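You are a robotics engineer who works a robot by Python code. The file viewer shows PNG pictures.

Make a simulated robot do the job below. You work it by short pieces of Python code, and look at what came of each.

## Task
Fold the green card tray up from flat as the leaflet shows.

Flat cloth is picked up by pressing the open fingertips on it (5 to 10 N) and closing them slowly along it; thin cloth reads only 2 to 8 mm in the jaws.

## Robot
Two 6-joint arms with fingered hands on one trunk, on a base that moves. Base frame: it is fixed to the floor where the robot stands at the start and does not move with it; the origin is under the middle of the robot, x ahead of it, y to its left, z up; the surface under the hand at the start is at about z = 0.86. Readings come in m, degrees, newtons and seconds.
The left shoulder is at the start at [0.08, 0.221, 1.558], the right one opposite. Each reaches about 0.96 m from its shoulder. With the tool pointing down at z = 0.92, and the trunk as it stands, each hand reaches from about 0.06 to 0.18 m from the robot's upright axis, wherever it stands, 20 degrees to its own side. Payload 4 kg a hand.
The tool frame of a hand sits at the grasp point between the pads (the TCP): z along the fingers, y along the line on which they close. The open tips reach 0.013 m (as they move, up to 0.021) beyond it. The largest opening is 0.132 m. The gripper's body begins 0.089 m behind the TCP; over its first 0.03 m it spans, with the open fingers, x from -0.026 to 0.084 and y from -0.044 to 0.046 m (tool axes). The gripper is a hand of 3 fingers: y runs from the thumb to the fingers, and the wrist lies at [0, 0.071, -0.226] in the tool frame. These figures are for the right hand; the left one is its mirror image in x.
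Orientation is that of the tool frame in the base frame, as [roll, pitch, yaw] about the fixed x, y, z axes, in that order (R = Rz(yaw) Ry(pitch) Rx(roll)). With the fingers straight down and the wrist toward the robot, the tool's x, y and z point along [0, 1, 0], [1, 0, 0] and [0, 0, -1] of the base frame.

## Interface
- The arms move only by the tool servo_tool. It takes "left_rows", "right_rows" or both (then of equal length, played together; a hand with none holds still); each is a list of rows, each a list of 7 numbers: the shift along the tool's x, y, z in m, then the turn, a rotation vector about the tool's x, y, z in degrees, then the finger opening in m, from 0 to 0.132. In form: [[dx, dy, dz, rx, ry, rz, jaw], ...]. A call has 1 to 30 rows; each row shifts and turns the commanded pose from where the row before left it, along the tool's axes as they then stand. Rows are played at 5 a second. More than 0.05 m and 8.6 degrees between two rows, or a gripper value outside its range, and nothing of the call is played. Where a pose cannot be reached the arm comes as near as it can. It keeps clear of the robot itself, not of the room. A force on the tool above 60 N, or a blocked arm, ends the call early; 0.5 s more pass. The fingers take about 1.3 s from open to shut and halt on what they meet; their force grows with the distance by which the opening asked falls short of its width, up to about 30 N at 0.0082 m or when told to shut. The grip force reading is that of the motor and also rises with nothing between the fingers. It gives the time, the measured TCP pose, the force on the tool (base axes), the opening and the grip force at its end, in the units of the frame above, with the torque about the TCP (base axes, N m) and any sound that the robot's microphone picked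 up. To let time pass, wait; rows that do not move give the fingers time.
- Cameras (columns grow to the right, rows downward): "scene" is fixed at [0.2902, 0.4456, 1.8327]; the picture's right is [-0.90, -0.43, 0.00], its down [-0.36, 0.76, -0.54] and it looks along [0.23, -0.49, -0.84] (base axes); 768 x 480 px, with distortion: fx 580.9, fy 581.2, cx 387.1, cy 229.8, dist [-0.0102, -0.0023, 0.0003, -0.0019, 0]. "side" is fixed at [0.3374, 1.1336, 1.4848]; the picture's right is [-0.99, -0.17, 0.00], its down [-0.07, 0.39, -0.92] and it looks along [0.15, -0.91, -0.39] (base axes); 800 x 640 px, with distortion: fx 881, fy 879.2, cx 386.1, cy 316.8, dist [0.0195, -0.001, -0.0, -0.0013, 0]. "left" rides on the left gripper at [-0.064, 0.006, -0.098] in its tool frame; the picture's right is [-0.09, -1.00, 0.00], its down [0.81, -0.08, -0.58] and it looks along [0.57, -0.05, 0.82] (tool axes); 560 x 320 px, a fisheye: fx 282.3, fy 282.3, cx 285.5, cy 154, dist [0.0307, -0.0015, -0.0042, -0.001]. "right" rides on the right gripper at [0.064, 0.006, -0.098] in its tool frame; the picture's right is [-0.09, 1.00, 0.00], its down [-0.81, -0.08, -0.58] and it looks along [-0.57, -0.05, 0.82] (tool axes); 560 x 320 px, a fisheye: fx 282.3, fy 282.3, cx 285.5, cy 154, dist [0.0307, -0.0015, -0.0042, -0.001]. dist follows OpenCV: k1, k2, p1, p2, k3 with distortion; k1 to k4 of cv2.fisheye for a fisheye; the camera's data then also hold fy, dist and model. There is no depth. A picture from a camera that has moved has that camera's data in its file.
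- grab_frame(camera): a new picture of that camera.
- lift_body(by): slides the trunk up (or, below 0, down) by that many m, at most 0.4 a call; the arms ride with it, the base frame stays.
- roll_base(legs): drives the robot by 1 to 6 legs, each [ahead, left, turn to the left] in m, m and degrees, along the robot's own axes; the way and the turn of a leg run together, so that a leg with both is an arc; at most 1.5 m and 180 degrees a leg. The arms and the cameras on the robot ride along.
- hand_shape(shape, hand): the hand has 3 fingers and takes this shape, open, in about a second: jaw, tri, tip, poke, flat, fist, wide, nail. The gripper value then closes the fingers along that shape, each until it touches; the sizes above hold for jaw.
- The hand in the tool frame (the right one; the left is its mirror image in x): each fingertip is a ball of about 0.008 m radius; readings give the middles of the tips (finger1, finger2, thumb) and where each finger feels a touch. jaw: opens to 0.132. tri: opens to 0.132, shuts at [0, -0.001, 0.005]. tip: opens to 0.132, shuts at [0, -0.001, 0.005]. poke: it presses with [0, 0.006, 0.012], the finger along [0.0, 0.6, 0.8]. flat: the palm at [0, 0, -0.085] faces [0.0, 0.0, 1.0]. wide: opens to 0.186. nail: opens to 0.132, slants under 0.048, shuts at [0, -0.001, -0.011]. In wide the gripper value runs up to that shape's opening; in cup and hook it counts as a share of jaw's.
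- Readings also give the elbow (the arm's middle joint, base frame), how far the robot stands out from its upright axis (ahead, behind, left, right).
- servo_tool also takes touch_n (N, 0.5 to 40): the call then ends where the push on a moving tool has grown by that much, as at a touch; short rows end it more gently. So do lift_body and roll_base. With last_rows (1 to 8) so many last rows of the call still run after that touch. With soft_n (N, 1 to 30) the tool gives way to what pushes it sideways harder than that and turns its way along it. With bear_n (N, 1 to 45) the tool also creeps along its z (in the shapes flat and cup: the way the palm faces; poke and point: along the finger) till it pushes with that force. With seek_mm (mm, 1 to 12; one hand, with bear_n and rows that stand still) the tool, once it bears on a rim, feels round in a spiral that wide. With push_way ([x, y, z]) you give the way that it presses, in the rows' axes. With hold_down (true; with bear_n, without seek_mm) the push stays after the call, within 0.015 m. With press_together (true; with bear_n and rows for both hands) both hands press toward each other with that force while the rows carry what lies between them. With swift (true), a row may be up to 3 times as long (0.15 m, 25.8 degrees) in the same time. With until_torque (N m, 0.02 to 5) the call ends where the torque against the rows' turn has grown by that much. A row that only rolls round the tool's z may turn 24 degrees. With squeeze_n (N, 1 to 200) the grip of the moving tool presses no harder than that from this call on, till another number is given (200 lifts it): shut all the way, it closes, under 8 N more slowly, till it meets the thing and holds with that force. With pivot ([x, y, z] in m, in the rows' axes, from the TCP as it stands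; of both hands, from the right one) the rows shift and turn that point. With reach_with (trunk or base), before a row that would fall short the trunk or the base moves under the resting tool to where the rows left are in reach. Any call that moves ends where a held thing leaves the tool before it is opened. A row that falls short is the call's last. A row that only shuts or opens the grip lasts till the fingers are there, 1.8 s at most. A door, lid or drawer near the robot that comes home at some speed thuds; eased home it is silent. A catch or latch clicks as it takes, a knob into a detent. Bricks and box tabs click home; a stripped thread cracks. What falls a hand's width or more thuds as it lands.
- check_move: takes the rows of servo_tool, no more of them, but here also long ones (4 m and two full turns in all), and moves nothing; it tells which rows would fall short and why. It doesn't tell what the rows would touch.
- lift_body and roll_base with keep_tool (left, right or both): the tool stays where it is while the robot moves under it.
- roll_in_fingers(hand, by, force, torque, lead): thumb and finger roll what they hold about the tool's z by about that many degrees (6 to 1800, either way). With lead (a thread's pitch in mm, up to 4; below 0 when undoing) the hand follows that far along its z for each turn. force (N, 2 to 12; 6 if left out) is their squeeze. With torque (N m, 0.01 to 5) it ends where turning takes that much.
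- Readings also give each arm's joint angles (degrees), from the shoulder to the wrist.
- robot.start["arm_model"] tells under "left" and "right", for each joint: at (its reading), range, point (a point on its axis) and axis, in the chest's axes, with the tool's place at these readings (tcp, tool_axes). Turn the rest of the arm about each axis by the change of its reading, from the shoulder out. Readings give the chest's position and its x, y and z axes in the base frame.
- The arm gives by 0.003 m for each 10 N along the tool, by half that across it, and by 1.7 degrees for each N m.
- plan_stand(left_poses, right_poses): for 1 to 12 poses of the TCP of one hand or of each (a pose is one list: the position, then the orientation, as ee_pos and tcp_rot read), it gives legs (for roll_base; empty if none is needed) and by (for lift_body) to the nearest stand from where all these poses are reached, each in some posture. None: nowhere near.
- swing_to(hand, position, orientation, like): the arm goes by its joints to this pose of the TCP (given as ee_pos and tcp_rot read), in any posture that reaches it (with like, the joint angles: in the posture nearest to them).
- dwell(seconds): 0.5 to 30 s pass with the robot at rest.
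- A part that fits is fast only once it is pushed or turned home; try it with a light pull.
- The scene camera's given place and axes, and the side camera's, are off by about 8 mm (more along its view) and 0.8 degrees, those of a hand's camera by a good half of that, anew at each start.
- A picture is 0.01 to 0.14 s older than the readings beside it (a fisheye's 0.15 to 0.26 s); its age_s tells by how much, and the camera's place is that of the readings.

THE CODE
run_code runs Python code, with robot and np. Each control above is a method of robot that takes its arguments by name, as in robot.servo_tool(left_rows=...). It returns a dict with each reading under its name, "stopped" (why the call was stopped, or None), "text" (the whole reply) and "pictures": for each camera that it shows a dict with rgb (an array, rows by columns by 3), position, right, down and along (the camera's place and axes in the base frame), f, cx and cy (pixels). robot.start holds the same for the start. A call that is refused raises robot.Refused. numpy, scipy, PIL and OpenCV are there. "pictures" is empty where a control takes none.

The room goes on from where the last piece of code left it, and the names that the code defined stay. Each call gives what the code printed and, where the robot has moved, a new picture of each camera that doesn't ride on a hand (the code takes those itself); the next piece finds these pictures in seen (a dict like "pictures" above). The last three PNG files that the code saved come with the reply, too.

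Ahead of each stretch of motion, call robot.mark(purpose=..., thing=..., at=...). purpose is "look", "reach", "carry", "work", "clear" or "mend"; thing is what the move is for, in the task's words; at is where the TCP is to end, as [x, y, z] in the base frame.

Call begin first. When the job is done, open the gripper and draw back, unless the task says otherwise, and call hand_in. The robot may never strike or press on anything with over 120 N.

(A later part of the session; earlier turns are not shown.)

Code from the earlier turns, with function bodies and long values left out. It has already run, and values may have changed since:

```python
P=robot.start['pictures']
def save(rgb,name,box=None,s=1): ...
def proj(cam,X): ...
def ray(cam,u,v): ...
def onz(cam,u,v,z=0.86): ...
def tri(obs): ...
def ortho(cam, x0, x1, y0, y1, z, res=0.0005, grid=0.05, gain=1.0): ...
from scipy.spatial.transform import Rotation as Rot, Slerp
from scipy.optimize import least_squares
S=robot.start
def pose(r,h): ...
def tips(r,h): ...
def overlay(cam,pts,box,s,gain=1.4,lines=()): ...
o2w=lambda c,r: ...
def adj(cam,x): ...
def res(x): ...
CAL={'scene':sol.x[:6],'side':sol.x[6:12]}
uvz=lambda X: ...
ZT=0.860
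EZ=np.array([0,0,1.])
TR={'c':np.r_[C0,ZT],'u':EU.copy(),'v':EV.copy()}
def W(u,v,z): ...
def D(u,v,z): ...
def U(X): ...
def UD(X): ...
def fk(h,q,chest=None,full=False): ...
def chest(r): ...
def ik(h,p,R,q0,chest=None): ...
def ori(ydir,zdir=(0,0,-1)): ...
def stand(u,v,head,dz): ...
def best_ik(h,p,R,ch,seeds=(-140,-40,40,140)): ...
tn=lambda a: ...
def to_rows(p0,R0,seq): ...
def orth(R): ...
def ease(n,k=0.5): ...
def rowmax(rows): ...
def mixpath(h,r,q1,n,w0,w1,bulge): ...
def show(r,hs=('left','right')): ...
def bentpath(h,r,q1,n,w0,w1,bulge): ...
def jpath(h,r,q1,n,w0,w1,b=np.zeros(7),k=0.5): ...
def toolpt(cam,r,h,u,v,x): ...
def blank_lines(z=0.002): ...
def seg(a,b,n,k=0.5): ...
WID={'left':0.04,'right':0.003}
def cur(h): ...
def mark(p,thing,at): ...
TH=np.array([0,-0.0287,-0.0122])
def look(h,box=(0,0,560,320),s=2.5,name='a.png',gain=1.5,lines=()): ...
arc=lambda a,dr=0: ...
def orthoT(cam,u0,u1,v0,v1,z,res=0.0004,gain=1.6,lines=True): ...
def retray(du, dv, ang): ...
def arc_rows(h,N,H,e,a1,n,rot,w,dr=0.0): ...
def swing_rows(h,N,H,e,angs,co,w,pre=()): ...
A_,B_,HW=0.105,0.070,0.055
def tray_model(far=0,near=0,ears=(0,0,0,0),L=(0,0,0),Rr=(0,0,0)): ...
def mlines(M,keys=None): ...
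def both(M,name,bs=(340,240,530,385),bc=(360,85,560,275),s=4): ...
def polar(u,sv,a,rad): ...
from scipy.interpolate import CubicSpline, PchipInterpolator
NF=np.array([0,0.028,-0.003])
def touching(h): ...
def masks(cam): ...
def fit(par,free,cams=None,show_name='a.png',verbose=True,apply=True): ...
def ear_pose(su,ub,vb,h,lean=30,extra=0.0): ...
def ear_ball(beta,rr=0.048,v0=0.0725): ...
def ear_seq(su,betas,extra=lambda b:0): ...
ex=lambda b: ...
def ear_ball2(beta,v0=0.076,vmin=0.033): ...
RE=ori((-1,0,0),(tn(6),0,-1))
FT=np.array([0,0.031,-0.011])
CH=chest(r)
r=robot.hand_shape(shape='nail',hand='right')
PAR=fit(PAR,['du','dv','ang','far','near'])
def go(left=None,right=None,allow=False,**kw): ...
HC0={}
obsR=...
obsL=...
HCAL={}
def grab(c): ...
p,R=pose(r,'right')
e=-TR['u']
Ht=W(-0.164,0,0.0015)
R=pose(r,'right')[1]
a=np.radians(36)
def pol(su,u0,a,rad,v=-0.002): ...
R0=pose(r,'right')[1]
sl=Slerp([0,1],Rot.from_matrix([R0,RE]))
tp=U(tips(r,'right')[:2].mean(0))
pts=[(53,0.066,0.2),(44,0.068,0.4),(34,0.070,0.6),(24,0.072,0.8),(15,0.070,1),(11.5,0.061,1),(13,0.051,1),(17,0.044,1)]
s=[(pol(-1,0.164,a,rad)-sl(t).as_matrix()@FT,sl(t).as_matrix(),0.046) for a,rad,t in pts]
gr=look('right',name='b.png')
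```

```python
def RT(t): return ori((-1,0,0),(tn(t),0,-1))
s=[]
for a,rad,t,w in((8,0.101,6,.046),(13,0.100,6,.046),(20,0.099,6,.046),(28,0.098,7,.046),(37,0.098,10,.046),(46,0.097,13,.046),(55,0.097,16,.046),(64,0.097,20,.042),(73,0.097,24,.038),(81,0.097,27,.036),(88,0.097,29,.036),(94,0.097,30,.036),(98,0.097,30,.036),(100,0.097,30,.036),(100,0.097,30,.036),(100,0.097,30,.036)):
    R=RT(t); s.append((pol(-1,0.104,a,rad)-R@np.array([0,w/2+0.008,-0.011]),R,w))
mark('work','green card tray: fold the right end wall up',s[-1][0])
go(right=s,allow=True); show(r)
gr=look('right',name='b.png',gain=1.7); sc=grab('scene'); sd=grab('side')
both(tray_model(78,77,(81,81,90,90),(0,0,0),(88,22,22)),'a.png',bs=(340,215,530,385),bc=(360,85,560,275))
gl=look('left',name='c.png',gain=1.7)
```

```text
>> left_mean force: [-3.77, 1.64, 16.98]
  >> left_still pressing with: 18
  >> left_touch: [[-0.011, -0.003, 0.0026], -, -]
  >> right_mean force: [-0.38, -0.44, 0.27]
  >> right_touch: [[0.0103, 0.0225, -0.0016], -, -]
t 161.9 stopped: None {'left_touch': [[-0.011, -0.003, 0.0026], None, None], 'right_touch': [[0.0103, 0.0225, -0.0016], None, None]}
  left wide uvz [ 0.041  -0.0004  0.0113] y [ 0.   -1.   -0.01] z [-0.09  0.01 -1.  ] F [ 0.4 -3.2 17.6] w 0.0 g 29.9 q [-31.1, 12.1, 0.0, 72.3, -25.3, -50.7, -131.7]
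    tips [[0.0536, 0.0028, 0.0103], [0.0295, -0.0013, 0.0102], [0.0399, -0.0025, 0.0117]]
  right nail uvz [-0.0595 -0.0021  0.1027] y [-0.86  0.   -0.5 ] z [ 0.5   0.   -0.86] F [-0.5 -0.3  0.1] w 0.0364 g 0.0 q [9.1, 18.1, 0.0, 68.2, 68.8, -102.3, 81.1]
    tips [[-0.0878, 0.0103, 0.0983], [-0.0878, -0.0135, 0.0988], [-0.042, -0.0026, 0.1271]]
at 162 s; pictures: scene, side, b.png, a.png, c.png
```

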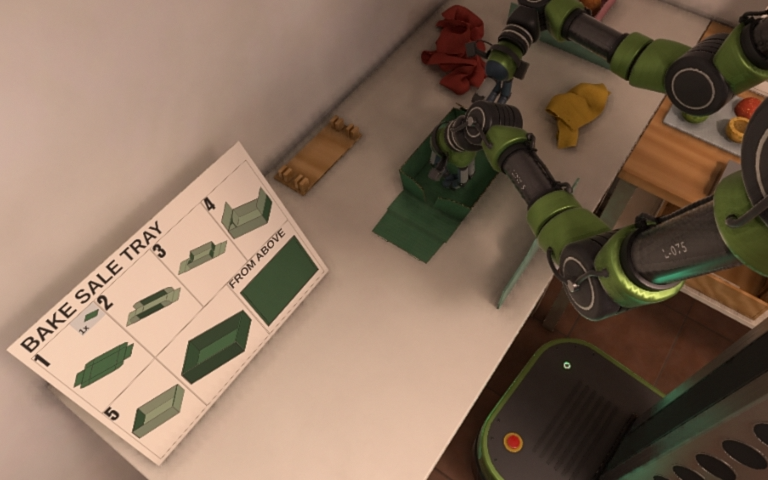

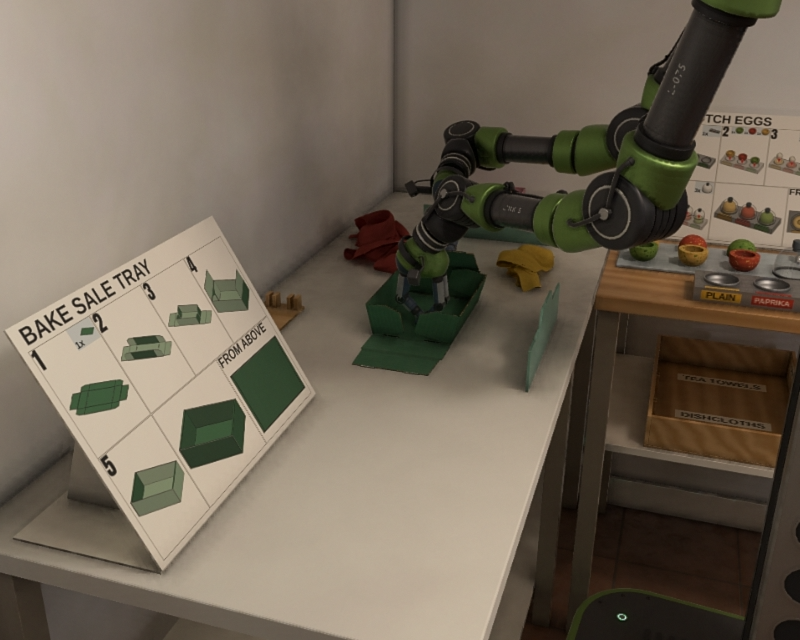

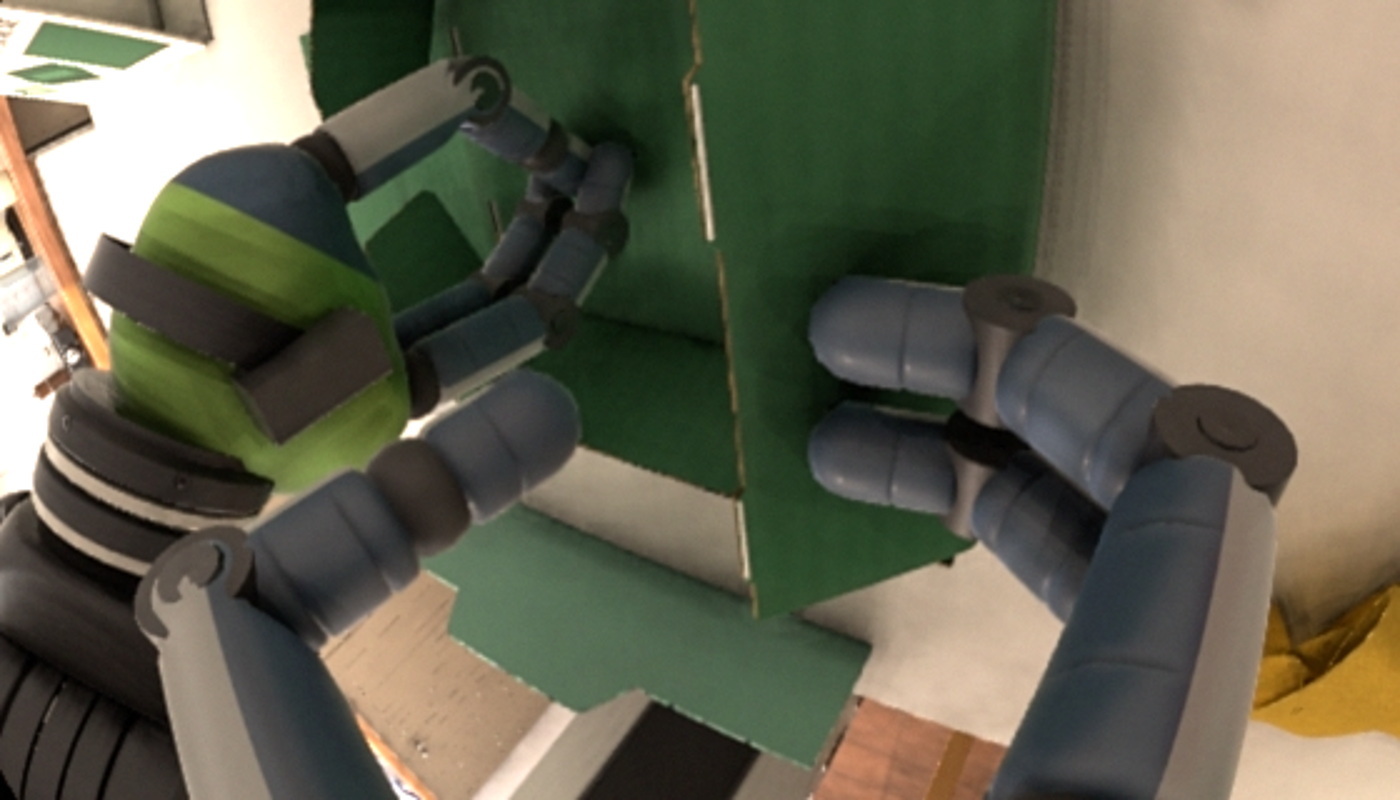

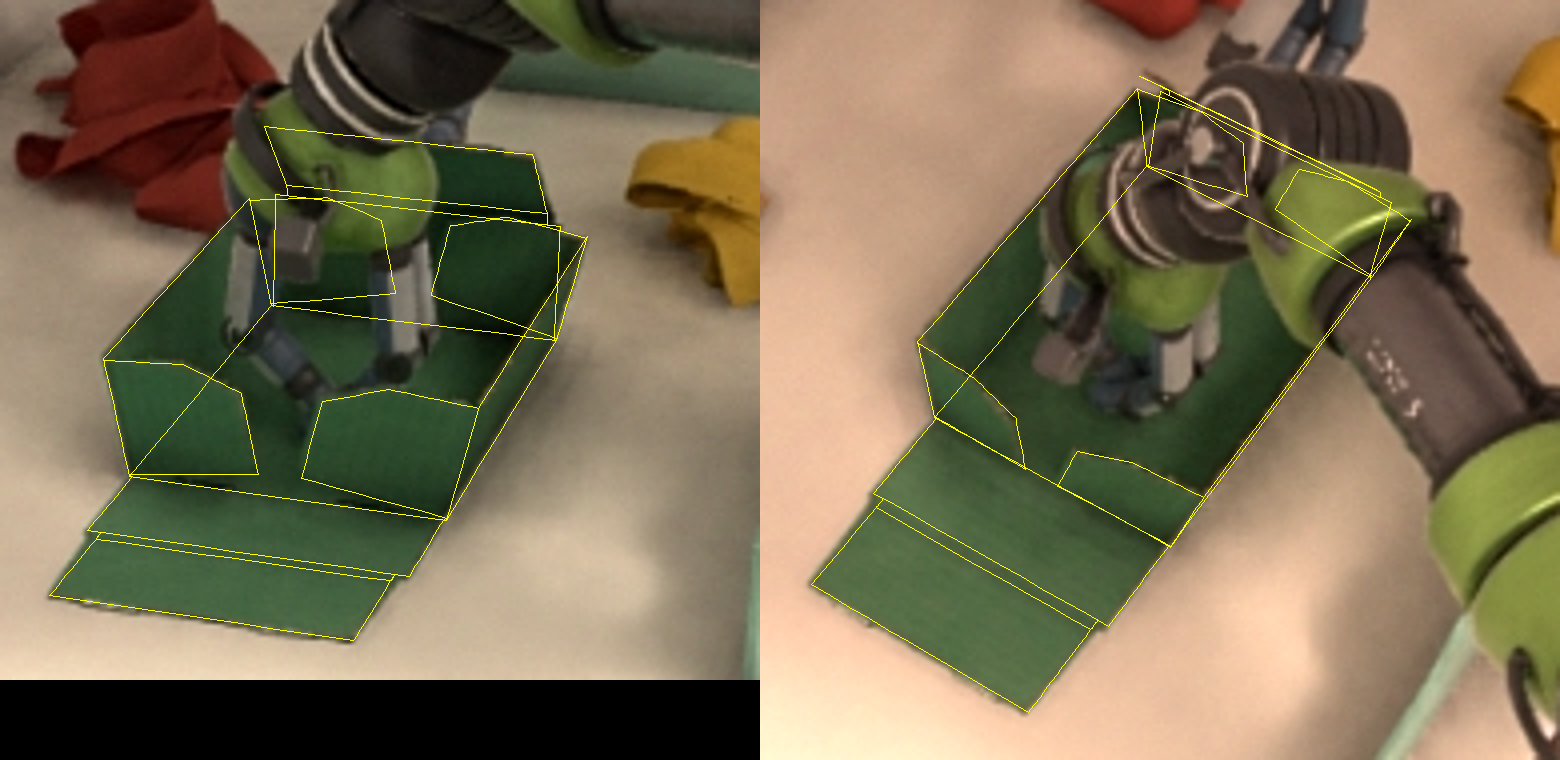

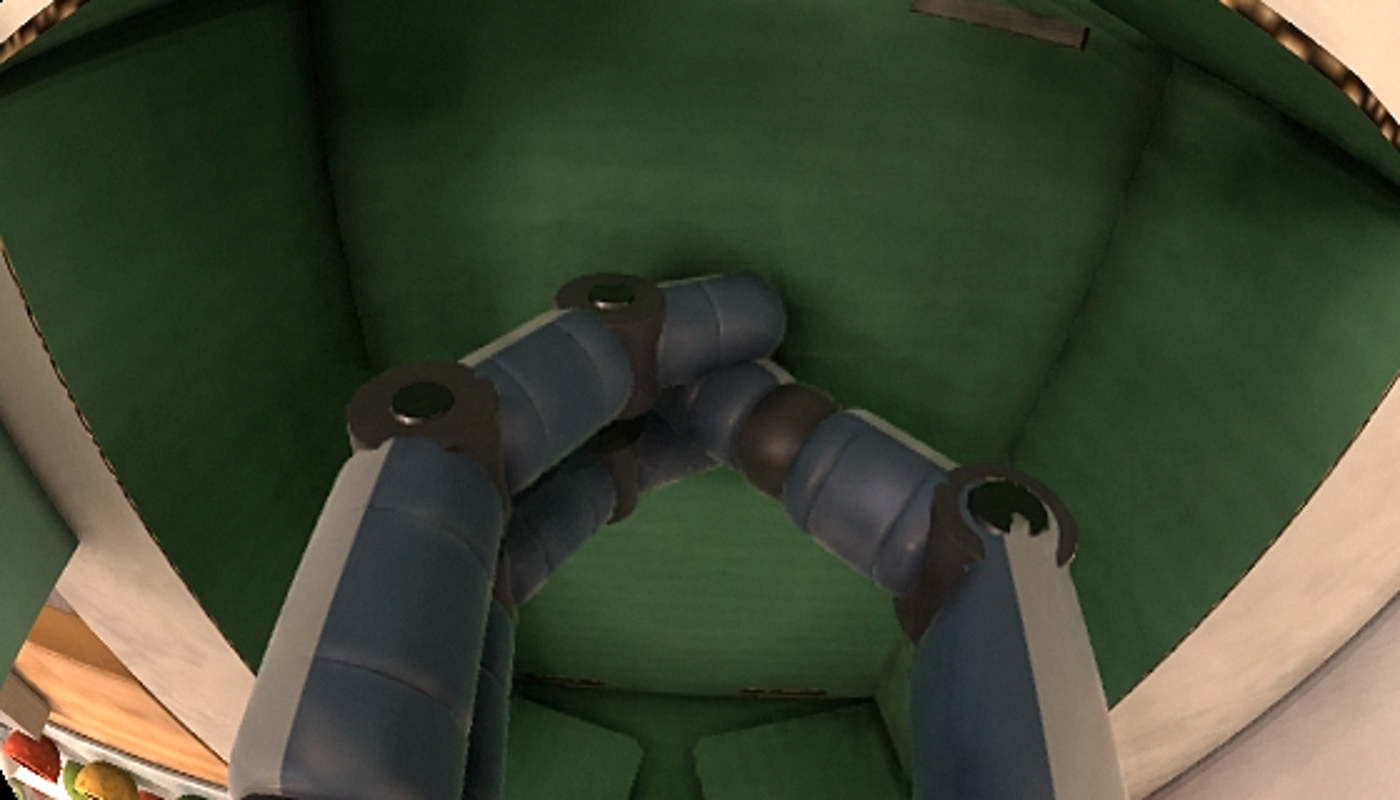

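```python
def tray_model(far=0,near=0,ears=(0,0,0,0),L=(0,0,0),Rr=(0,0,0)):
    M={}; z0=0.0015; rad=np.radians; AE=0.103
    M['floor']=np.array([(A_,B_,z0),(A_,-B_,z0),(-A_,-B_,z0),(-A_,B_,z0),(A_,B_,z0)])
    for sv,a,nm in((1,far,'far'),(-1,near,'near')):
        up=np.array([0,sv*np.cos(rad(a)),np.sin(rad(a))]); inn=np.array([0,-sv*np.sin(rad(a)),np.cos(rad(a))])
        o=lambda su:np.array([su*AE,sv*B_,z0])
        M[nm]=np.array([o(1),o(1)+HW*up,o(-1)+HW*up,o(-1)])
        for su in(1,-1):
            b=rad(ears[(0 if su>0 else 2)+(0 if sv>0 else 1)]); d=np.array([su,0,0])*np.cos(b)+inn*np.sin(b)
            M[nm+('L' if su>0 else 'R')]=np.array([o(su)+x*d+y*up for x,y in((0,0.001),(0.063,0.002),(0.063,0.038),(0.038,0.0515),(0,0.0535))])
    for su,ang,nm in((1,L,'L'),(-1,Rr,'R')):
        p=np.array([su*A_,0,z0]); t=0
        for a,l,hw,k in zip(ang,(0.0565,0.005,0.0545),(0.068,0.063,0.063),('o','s','i')):
            t+=rad(a); q=p+l*np.array([su*np.cos(t),0,np.sin(t)]); e=np.array([0,hw,0])
            M[nm+k]=np.array([p+e,q+e,q-e,p-e]); p=q
    return M
def onv(cam,a,b,v):
    d=UD(ray(cam,a,b)); o=U(cam['position']); return o+d*(v-o[1])/d[1]
print('outer top near',onv(gr,950/2.5,565/2.5,-0.070),'inner edge near',onv(gr,757/2.5,617/2.5,-0.065),'strip',onv(gr,975/2.5,547/2.5,-0.065))
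print('side outer top',onv(sd,340+560/4,215+222/4,-0.068),onv(sd,340+533/4,215+155/4,-0.063))
save(overlay(gr,[],(200,0,560,320),3.2,1.8,mlines(tray_model(78,77,(81,81,90,90),(0,0,0),(86,24,24)),['Ro','Rs','Ri','nearR'])),'b.png')
```

```text
outer top near [-0.1025 -0.07    0.069 ] inner edge near [-0.069  -0.065   0.1042] strip [-0.1071 -0.065   0.0657]
side outer top [-0.1166 -0.068   0.0557] [-0.0738 -0.063   0.1024]
at 162 s; pictures: b.png
```

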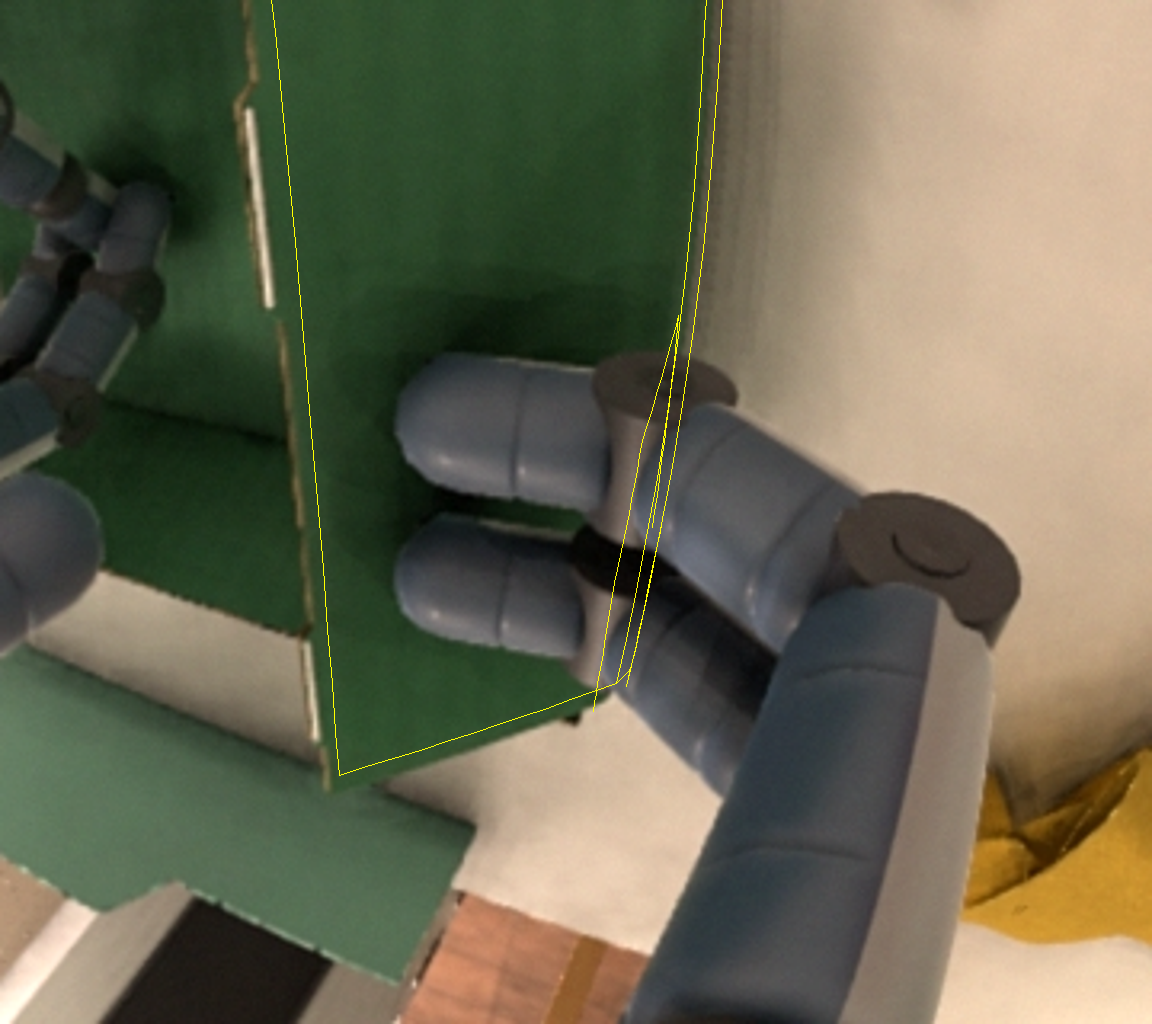

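```python
def fpose(a,rad,t,w): R=RT(t); return (pol(-1,0.104,a,rad)-R@np.array([0,w/2+0.008,-0.011]),R,w)
mark('work','green card tray: fold the right end wall up',fpose(104,0.096,30,.036)[0])
go(right=[fpose(102,0.0965,30,.036),fpose(104,0.096,30,.036)],allow=True)
r=robot.dwell(seconds=4); print(r.get('right_mean force'))
gr=grab('right'); save(overlay(gr,[],(200,0,560,320),3.2,1.8,mlines(tray_model(78,77,(81,81,90,90),(0,0,0),(90,25,25)),['Ro','Rs','Ri'])),'b.png')
for yaw in(0,10,20,30): print(yaw,best_ik('right',W(-0.035,0,0.005),ori((-tn(yaw),-1,0),(tn(5),0,-1)),CH,seeds=(140,)),best_ik('right',W(-0.06,0,0.12),ori((-tn(yaw),-1,0),(tn(5),0,-1)),CH,seeds=(140,)))
s=[fpose(*x) for x in((100,0.097,30,.036),(92,0.097,29,.036),(83,0.097,27,.036),(74,0.098,24,.036),(66,0.100,21,.036),(59,0.104,18,.036))]
mark('clear','green card tray: right end wall',s[-1][0])
go(right=s,allow=True); show(r)
gr=look('right',name='c.png',gain=1.7); sc=grab('scene'); sd=grab('side')
both(tray_model(78,77,(81,81,85,85),(0,0,0),(55,15,15)),'a.png',bs=(340,215,530,385),bc=(360,85,560,275))
```

```text
>> left_still pressing with: 18
  >> left_touch: [[-0.0111, -0.0025, 0.0022], -, -]
  >> right_touch: [-, [-0.0097, 0.0206, -0.0034], -]
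[-0.13, -0.31, 0.73]
0 (array([ -8.8775,   5.5219,   0.    ,  78.3391,  14.7995, -43.113 , 172.    ]), np.float64(0.162)) (array([ -5.9769,   4.393 ,   0.    ,  99.0543,  13.2   , -62.6705, 172.    ]), np.float64(0.18))
10 (array([-10.981 ,   5.9965,   0.    ,  78.47  ,  10.5782, -44.3238, 172.    ]), np.float64(0.014)) (array([ -7.5475,   5.0818,   0.    ,  98.8295,  10.6956, -64.0436, 172.    ]), np.float64(0.016))
20 (array([ -9.661 ,   6.3867,   0.    ,  77.8714,  19.4748, -46.0874, 157.3333]), np.float64(0.0)) (array([ -6.2079,   5.5179,   0.    ,  98.1865,  17.7183, -65.6236, 160.8424]), np.float64(0.0))
30 (array([ -8.1001,   7.1593,   0.    ,  76.7399,  28.2154, -49.6066, 142.54  ]), np.float64(0.0)) (array([ -4.6851,   6.2826,   0.    ,  97.0834,  25.0131, -68.5632, 149.1031]), np.float64(0.0))
  >> left_still pressing with: 18
  >> left_touch: [[-0.0108, -0.0025, 0.003], -, -]
t 168.5 stopped: None {'left_touch': [[-0.0108, -0.0025, 0.003], None, None]}
  left wide uvz [ 0.041  -0.0004  0.0113] y [ 0.   -1.   -0.01] z [-0.09  0.01 -1.  ] F [ 0.8 -3.5 18.3] w 0.0 g 30.2 q [-31.1, 12.1, 0.0, 72.3, -25.3, -50.8, -131.7]
    tips [[0.0536, 0.0028, 0.0103], [0.0295, -0.0013, 0.0102], [0.0399, -0.0025, 0.0117]]
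  right nail uvz [-0.13   -0.0019  0.0898] y [-0.95  0.   -0.31] z [ 0.31 -0.   -0.95] F [-0.1  0.2  0.1] w 0.0367 g 0.0 q [12.7, 19.4, 0.0, 69.8, 56.4, -104.7, 79.5]
    tips [[-0.1581, 0.0095, 0.0916], [-0.1585, -0.0133, 0.092], [-0.1079, -0.0022, 0.1099]]
at 169 s; pictures: scene, side, b.png, c.png, a.png
```

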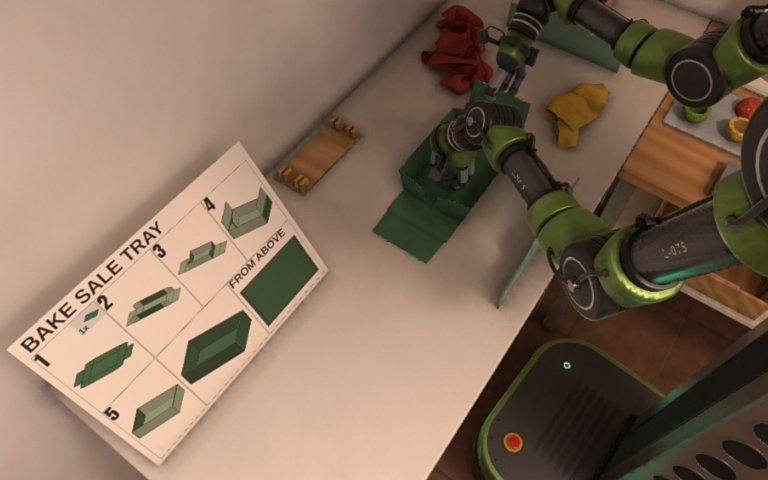

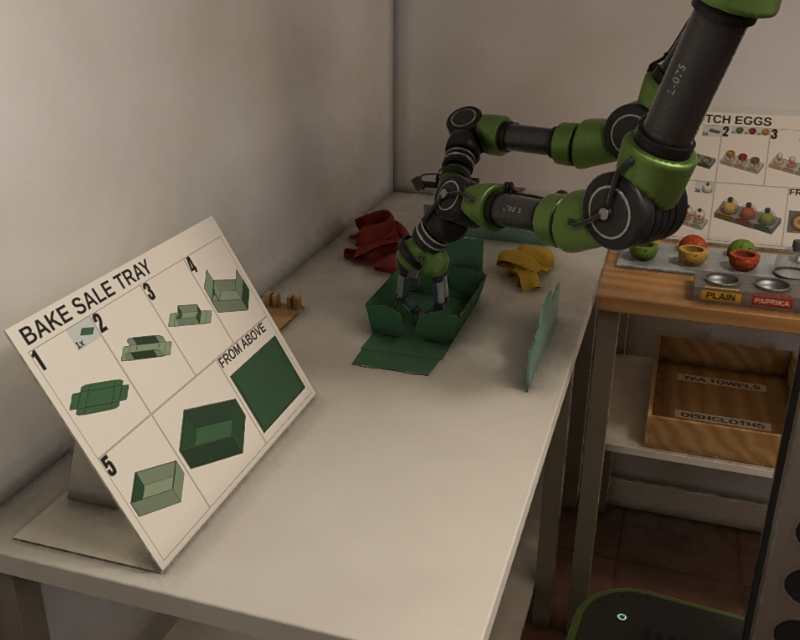

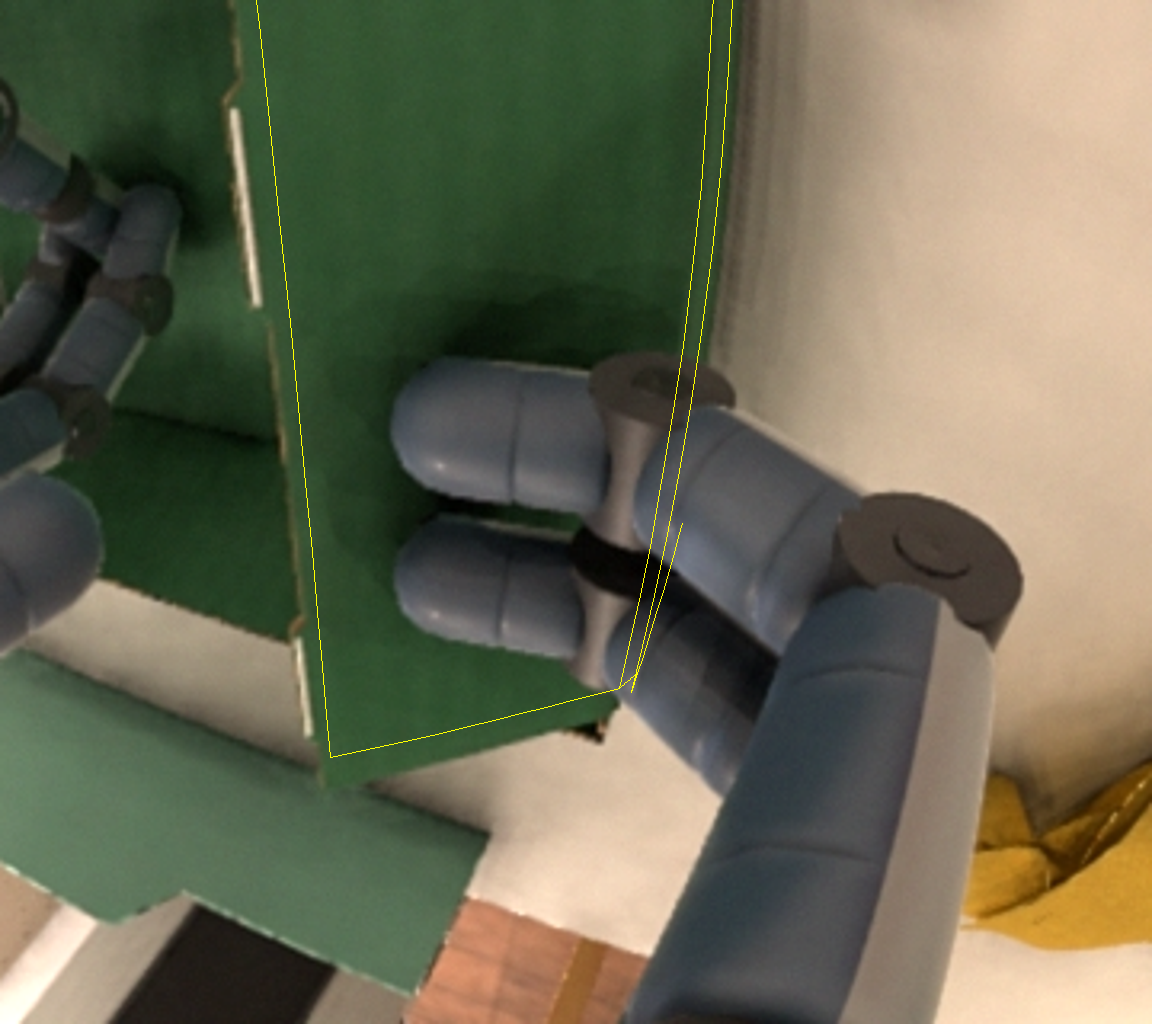

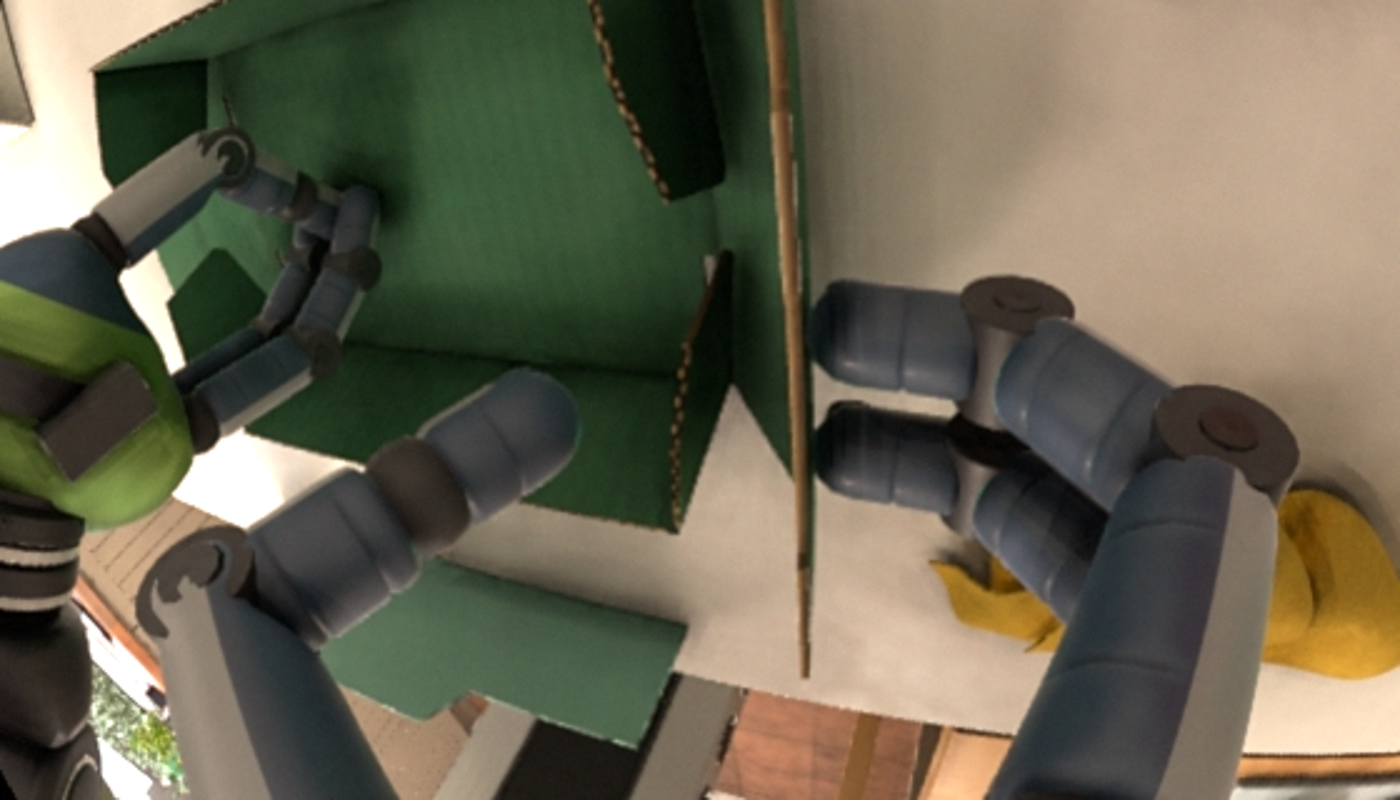

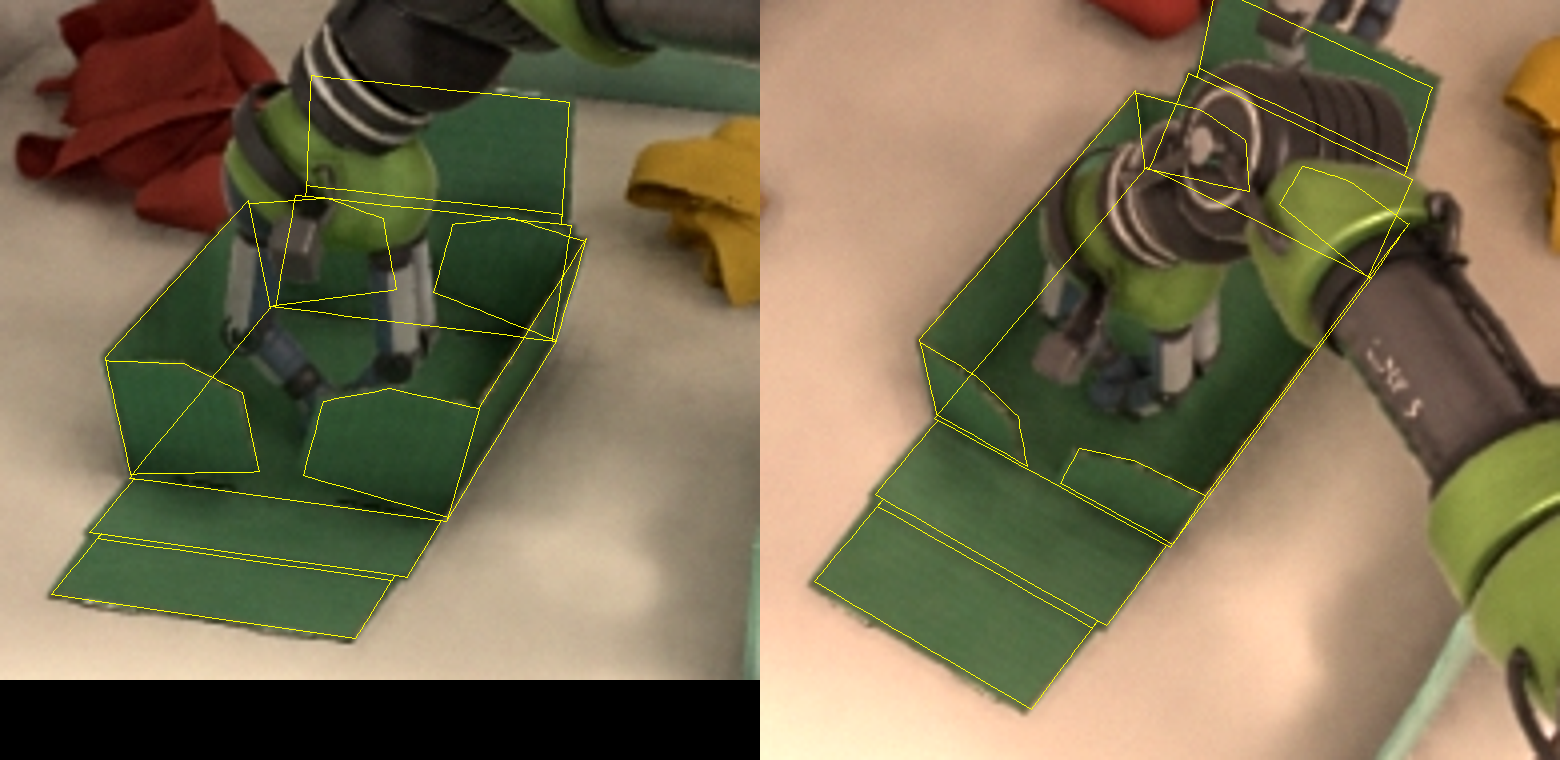

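```python
RHR=ori((-tn(20),-1,0),(tn(5),0,-1)); n=18
p0,R0=pose(r,'right'); pe=W(-0.035,0,0.0065)
cs=PchipInterpolator([0,3,7,11,15,n],np.array([p0,p0+D(-0.006,0,0.032),W(-0.085,0,0.125),W(-0.042,0,0.095),W(-0.035,0,0.032),pe])); sl=Slerp([0,1],Rot.from_matrix([R0,RHR]))
sR=[(cs(t),sl(np.clip((t-2)/9.5,0,1)).as_matrix(),max(0.016,0.036-0.004*max(0,t-4))) for t in range(1,n+1)]
def LT(t): return ori((-1,0,0),(-tn(t),0,-1))
p0,R0=pose(r,'left'); pa=W(0.203,0,0.062+0.006)
cs=PchipInterpolator([0,1.5,5,9,14,n],np.array([p0,p0+D(0,0,0.014),W(0.05,0,0.082),W(0.11,0,0.098),W(0.185,0,0.082),pa])); sl=Slerp([0,1],Rot.from_matrix([R0,LT(17)]))
sL=[(cs(t),sl(np.clip((t-5)/12.5,0,1)).as_matrix(),float(np.clip(0.003+0.012*(t-8),0.003,0.125))) for t in range(1,n+1)]
print(rowmax(to_rows(*pose(r,'right'),sR)),rowmax(to_rows(p0,R0,sL)))
mark('reach','green card tray: left end wall (left hand), floor (right hand)',W(0.205,0,0.007))
go(left=sL,right=sR); show(r)
mark('work','green card tray: hold the floor down',W(-0.035,0,0.003))
p,R=pose(r,'right'); go(right=[(p,R,0.016)]*5,bear_n=18,hold_down=True,push_way=list(map(float,R.T@-EZ)))
mark('reach','green card tray: left end wall',W(0.205,0,0.007))
r=robot.hand_shape(shape='nail',hand='left'); WID['left']=0.132; show(r)
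sc=grab('scene'); sd=grab('side'); PAR.update(e2=85,e3=85,R0=53,R1=14,R2=14); PAR=fit(PAR,['du','dv','ang','far','near','R0'])
gl=look('left',name='b.png',lines=mlines(tray_model(PAR['far'],PAR['near'],(81,81,85,85)),['floor','Lo','Ls','Li','farL','nearL']),gain=1.6)
```

```text
(np.float64(0.0179), np.float64(7.49)) (np.float64(0.0192), np.float64(7.27))
t 173.6 stopped: None {}
  left wide uvz [ 0.2052 -0.0001  0.0615] y [-0.96 -0.    0.3 ] z [-0.3  -0.01 -0.96] F [-0.4  0.2 -0.8] w 0.1217 g 0.2 q [-10.6, 11.2, 0.0, 83.9, -22.1, -101.2, -77.6]
    tips [[0.1368, -0.0121, 0.0777], [0.1379, 0.0118, 0.0764], [0.2714, 0.0002, 0.0364]]
  right nail uvz [-0.0345  0.0011  0.0045] y [-0.34 -0.94 -0.03] z [ 0.09 -0.   -1.  ] F [-0.2 -0.4 -0.3] w 0.0152 g 0.1 q [-9.7, 5.7, 0.0, 79.0, 19.4, -46.3, 157.6]
    tips [[-0.052, -0.0092, 0.0141], [-0.0289, -0.0182, 0.0158], [-0.03, 0.0169, 0.0164]]
  >> left_mean force: [0.04, 0.07, 0.18]
  >> right_mean force: [-1.53, 0.38, 11.62]
  >> right_still pressing with: 18
  >> right_touch: [[0.0149, 0.0174, -0.0053], [-0.0098, 0.0138, -0.0029], [0.0044, -0.0143, -0.0037]]
t 175.8 stopped: None {'right_touch': [[0.0141, 0.0153, -0.0041], None, [0.0052, -0.0138, -0.0017]]}
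  left nail uvz [ 0.2044 -0.0007  0.0622] y [-0.95 -0.    0.3 ] z [-0.3  -0.01 -0.95] F [-0.4  0.6  0.8] w 0.1303 g 0.1 q [-10.5, 11.5, 0.0, 83.4, -22.1, -101.0, -77.6]
    tips [[0.1323, -0.0135, 0.0795], [0.1328, 0.0112, 0.0792], [0.275, -0.0005, 0.0357]]
  right nail uvz [-0.0348  0.0009  0.0002] y [-0.34 -0.94 -0.03] z [ 0.08  0.01 -1.  ] F [ 0.3 -5.4 22.2] w 0.0153 g 0.1 q [-10.0, 6.1, 0.0, 77.5, 18.9, -44.8, 157.6]
    tips [[-0.0525, -0.0111, 0.0096], [-0.0291, -0.0185, 0.0113], [-0.031, 0.0157, 0.0129]]
{'du': 0.0011, 'dv': -0.0012, 'ang': 0.6, 'far': 75.6, 'near': 81.1, 'R0': 51.6}
at 176 s; pictures: scene, side, a.png, b.png
```

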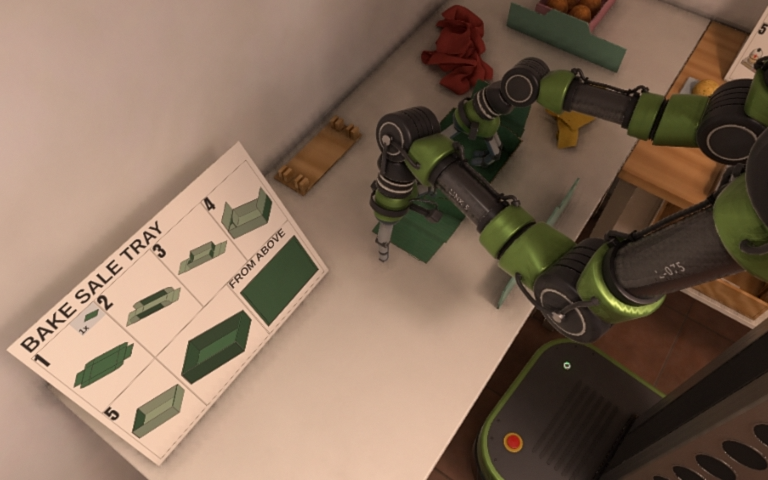

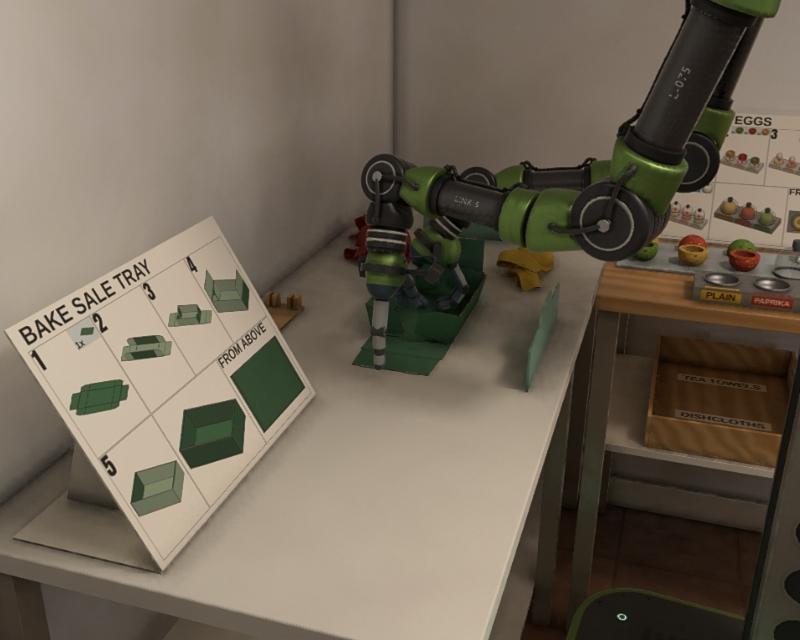

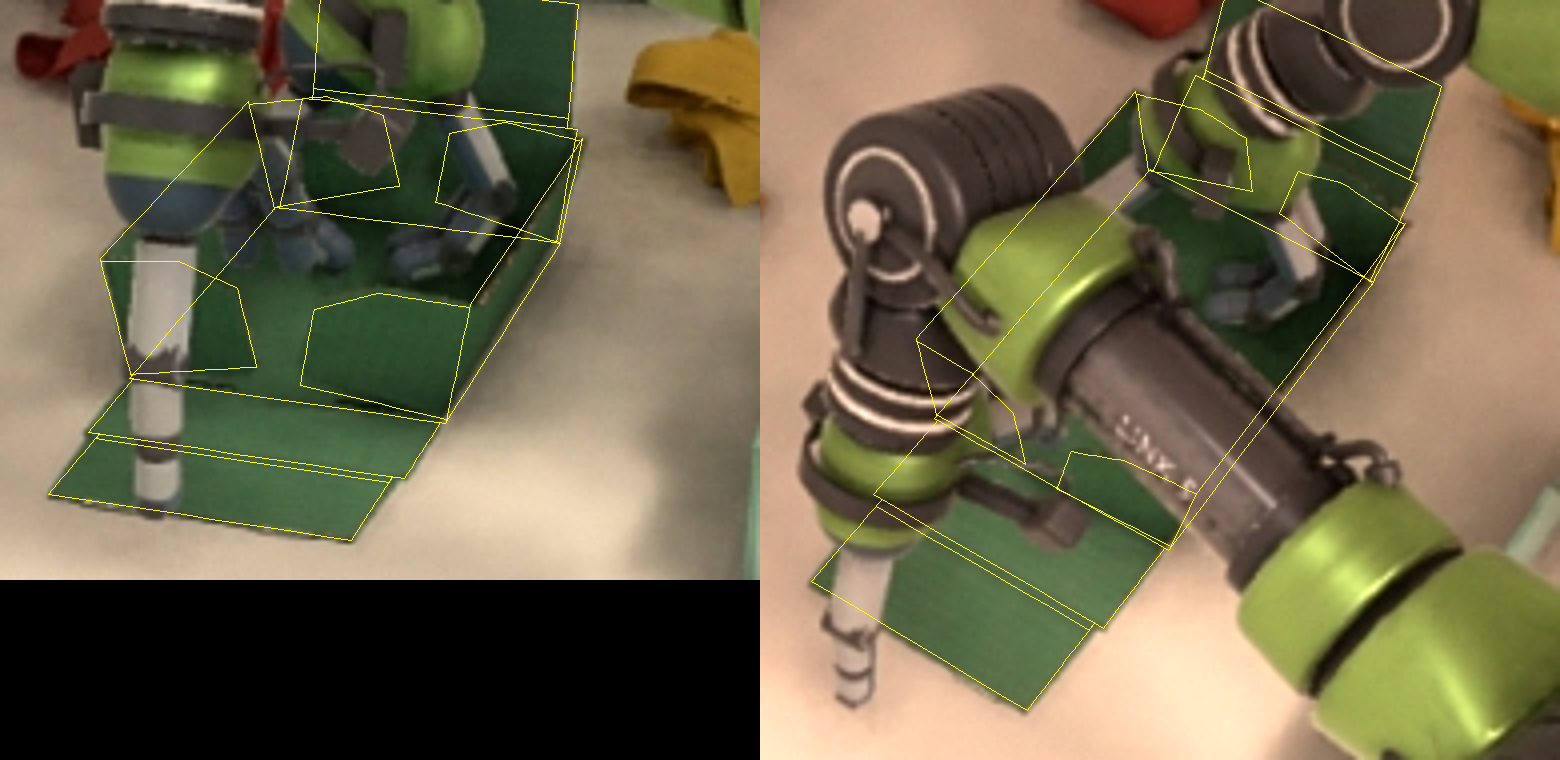

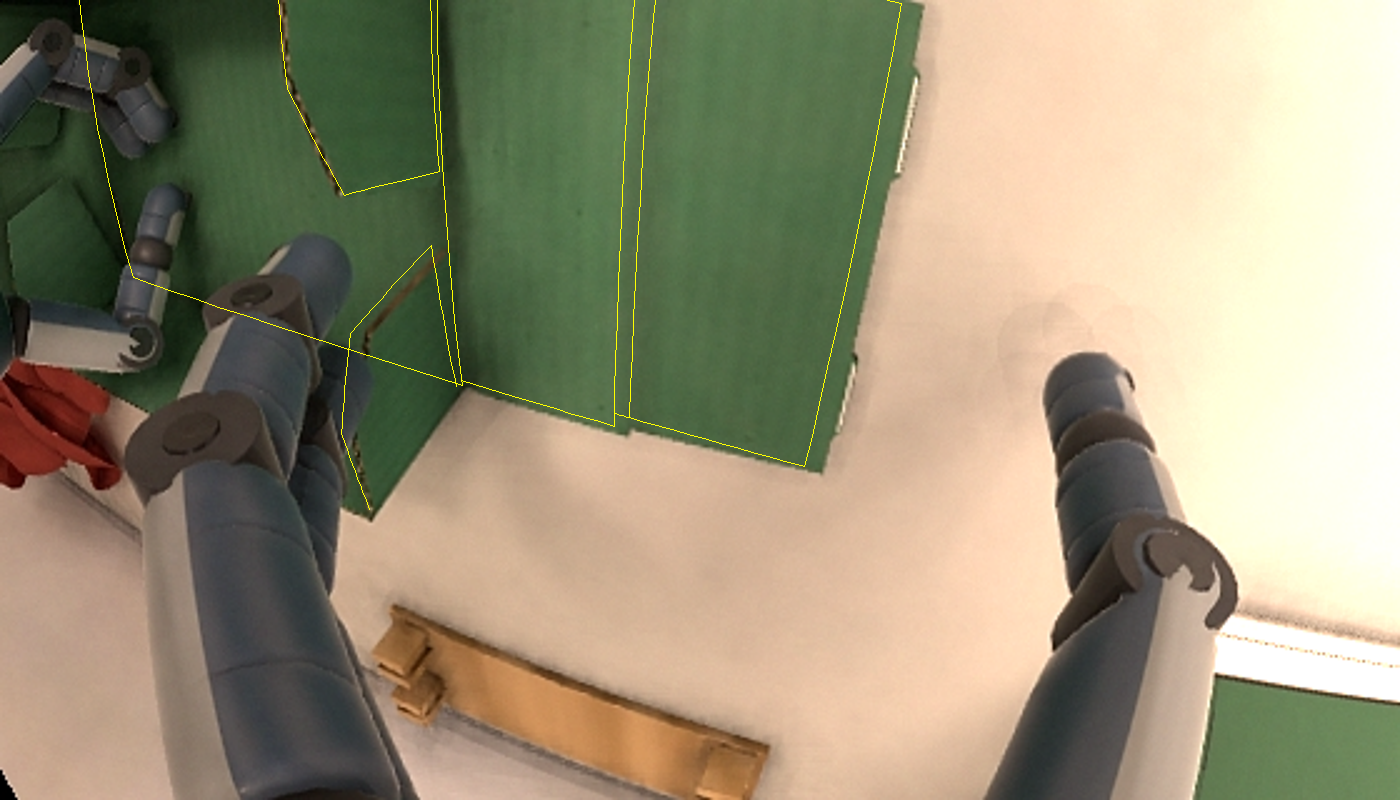

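```python
E=[U(onz(gl,a/2.5-.5,b/2.5-.5,ZT+0.002)) for a,b in((922,5),(880,250),(823,472),(630,435),(465,383))]; print(np.array(E))
ue=float(np.mean([x[0] for x in E[:3]])); vc=float((E[0][1]+E[2][1])/2); print(ue,vc)
RL=LT(17); pe=W(ue+0.012,vc,0.0122)-RL@TH; p0,R0=pose(r,'left')
s=[(p0+(pe-p0)*t,RL,w) for t,w in zip((0.02,0.08,0.2,0.38,0.58,0.78,0.93,1),(0.114,0.096,0.078,0.06,0.045,0.04,0.04,0.04))]
mark('reach','green card tray: left end wall',pe)
go(left=s); show(r,['left'])
gl=grab('left'); p,R=pose(r,'left'); e=TR['u']
mark('work','green card tray: nail to the left end flap',p+D(-0.011,0,-0.002))
go(left=[(p+D(-d,0,-z),R,0.04) for d,z in((0.0005,0.001),(0.001,0.0015),(0.002,0.0015),(0.004,0.0015),(0.006,0.0015),(0.008,0.0015),(0.0095,0.0015),(0.011,0.0015),(0.011,0.0015))],bear_n=4,push_way=list(map(float,R.T@-EZ))); show(r)
gl=look('left',(240,70,480,250),5)
```

```text
[[ 0.2254 -0.0634  0.002 ]
 [ 0.2272 -0.0066  0.002 ]
 [ 0.2267  0.0628  0.002 ]
 [ 0.1672  0.0693  0.002 ]
 [ 0.1068  0.0682  0.002 ]]
0.22645108212789064 -0.0003039538373943926
  >> right_still pressing with: 18
  >> right_touch: [[0.0141, 0.0145, -0.0038], -, [0.0049, -0.0145, -0.0013]]
t 178.1 stopped: None {'right_touch': [[0.0141, 0.0145, -0.0038], None, [0.0049, -0.0145, -0.0013]]}
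  left nail uvz [ 0.2099 -0.0009  0.0083] y [-0.96  0.01  0.29] z [-0.29  0.   -0.96] F [0.  1.4 0.4] w 0.0399 g 0.0 q [-10.2, 12.1, 0.0, 73.7, -22.0, -92.1, -74.3]
    tips [[0.1864, -0.0128, 0.0271], [0.1867, 0.0112, 0.0271], [0.2408, -0.001, 0.0109]]
  >> left_touch: [-, -, [0.0005, -0.0288, -0.0006]]
  >> right_still pressing with: 18
  >> right_touch: [[0.0145, 0.0127, -0.0026], -, [0.0053, -0.0153, -0.0015]]
t 180.0 stopped: None {'left_touch': [None, None, [0.0005, -0.0288, -0.0006]], 'right_touch': [[0.0145, 0.0127, -0.0026], None, [0.0053, -0.0153, -0.0015]]}
  left nail uvz [ 0.1988 -0.0004  0.0072] y [-0.96  0.01  0.29] z [-0.29  0.   -0.96] F [ 2.  -0.   5.4] w 0.0402 g 0.1 q [-11.6, 12.8, 0.0, 72.6, -22.2, -92.2, -72.8]
    tips [[0.1751, -0.0123, 0.0258], [0.1754, 0.0117, 0.0258], [0.2308, -0.001, 0.0101]]
  right nail uvz [-0.0359  0.0025  0.0007] y [-0.35 -0.94 -0.04] z [ 0.08  0.01 -1.  ] F [-0.5 -2.3 17.6] w 0.0153 g 0.1 q [-9.9, 6.1, 0.0, 77.7, 19.1, -44.9, 157.5]
    tips [[-0.0538, -0.0093, 0.0101], [-0.0305, -0.017, 0.0117], [-0.0314, 0.0183, 0.0126]]
at 180 s; pictures: scene, side, a.png
```

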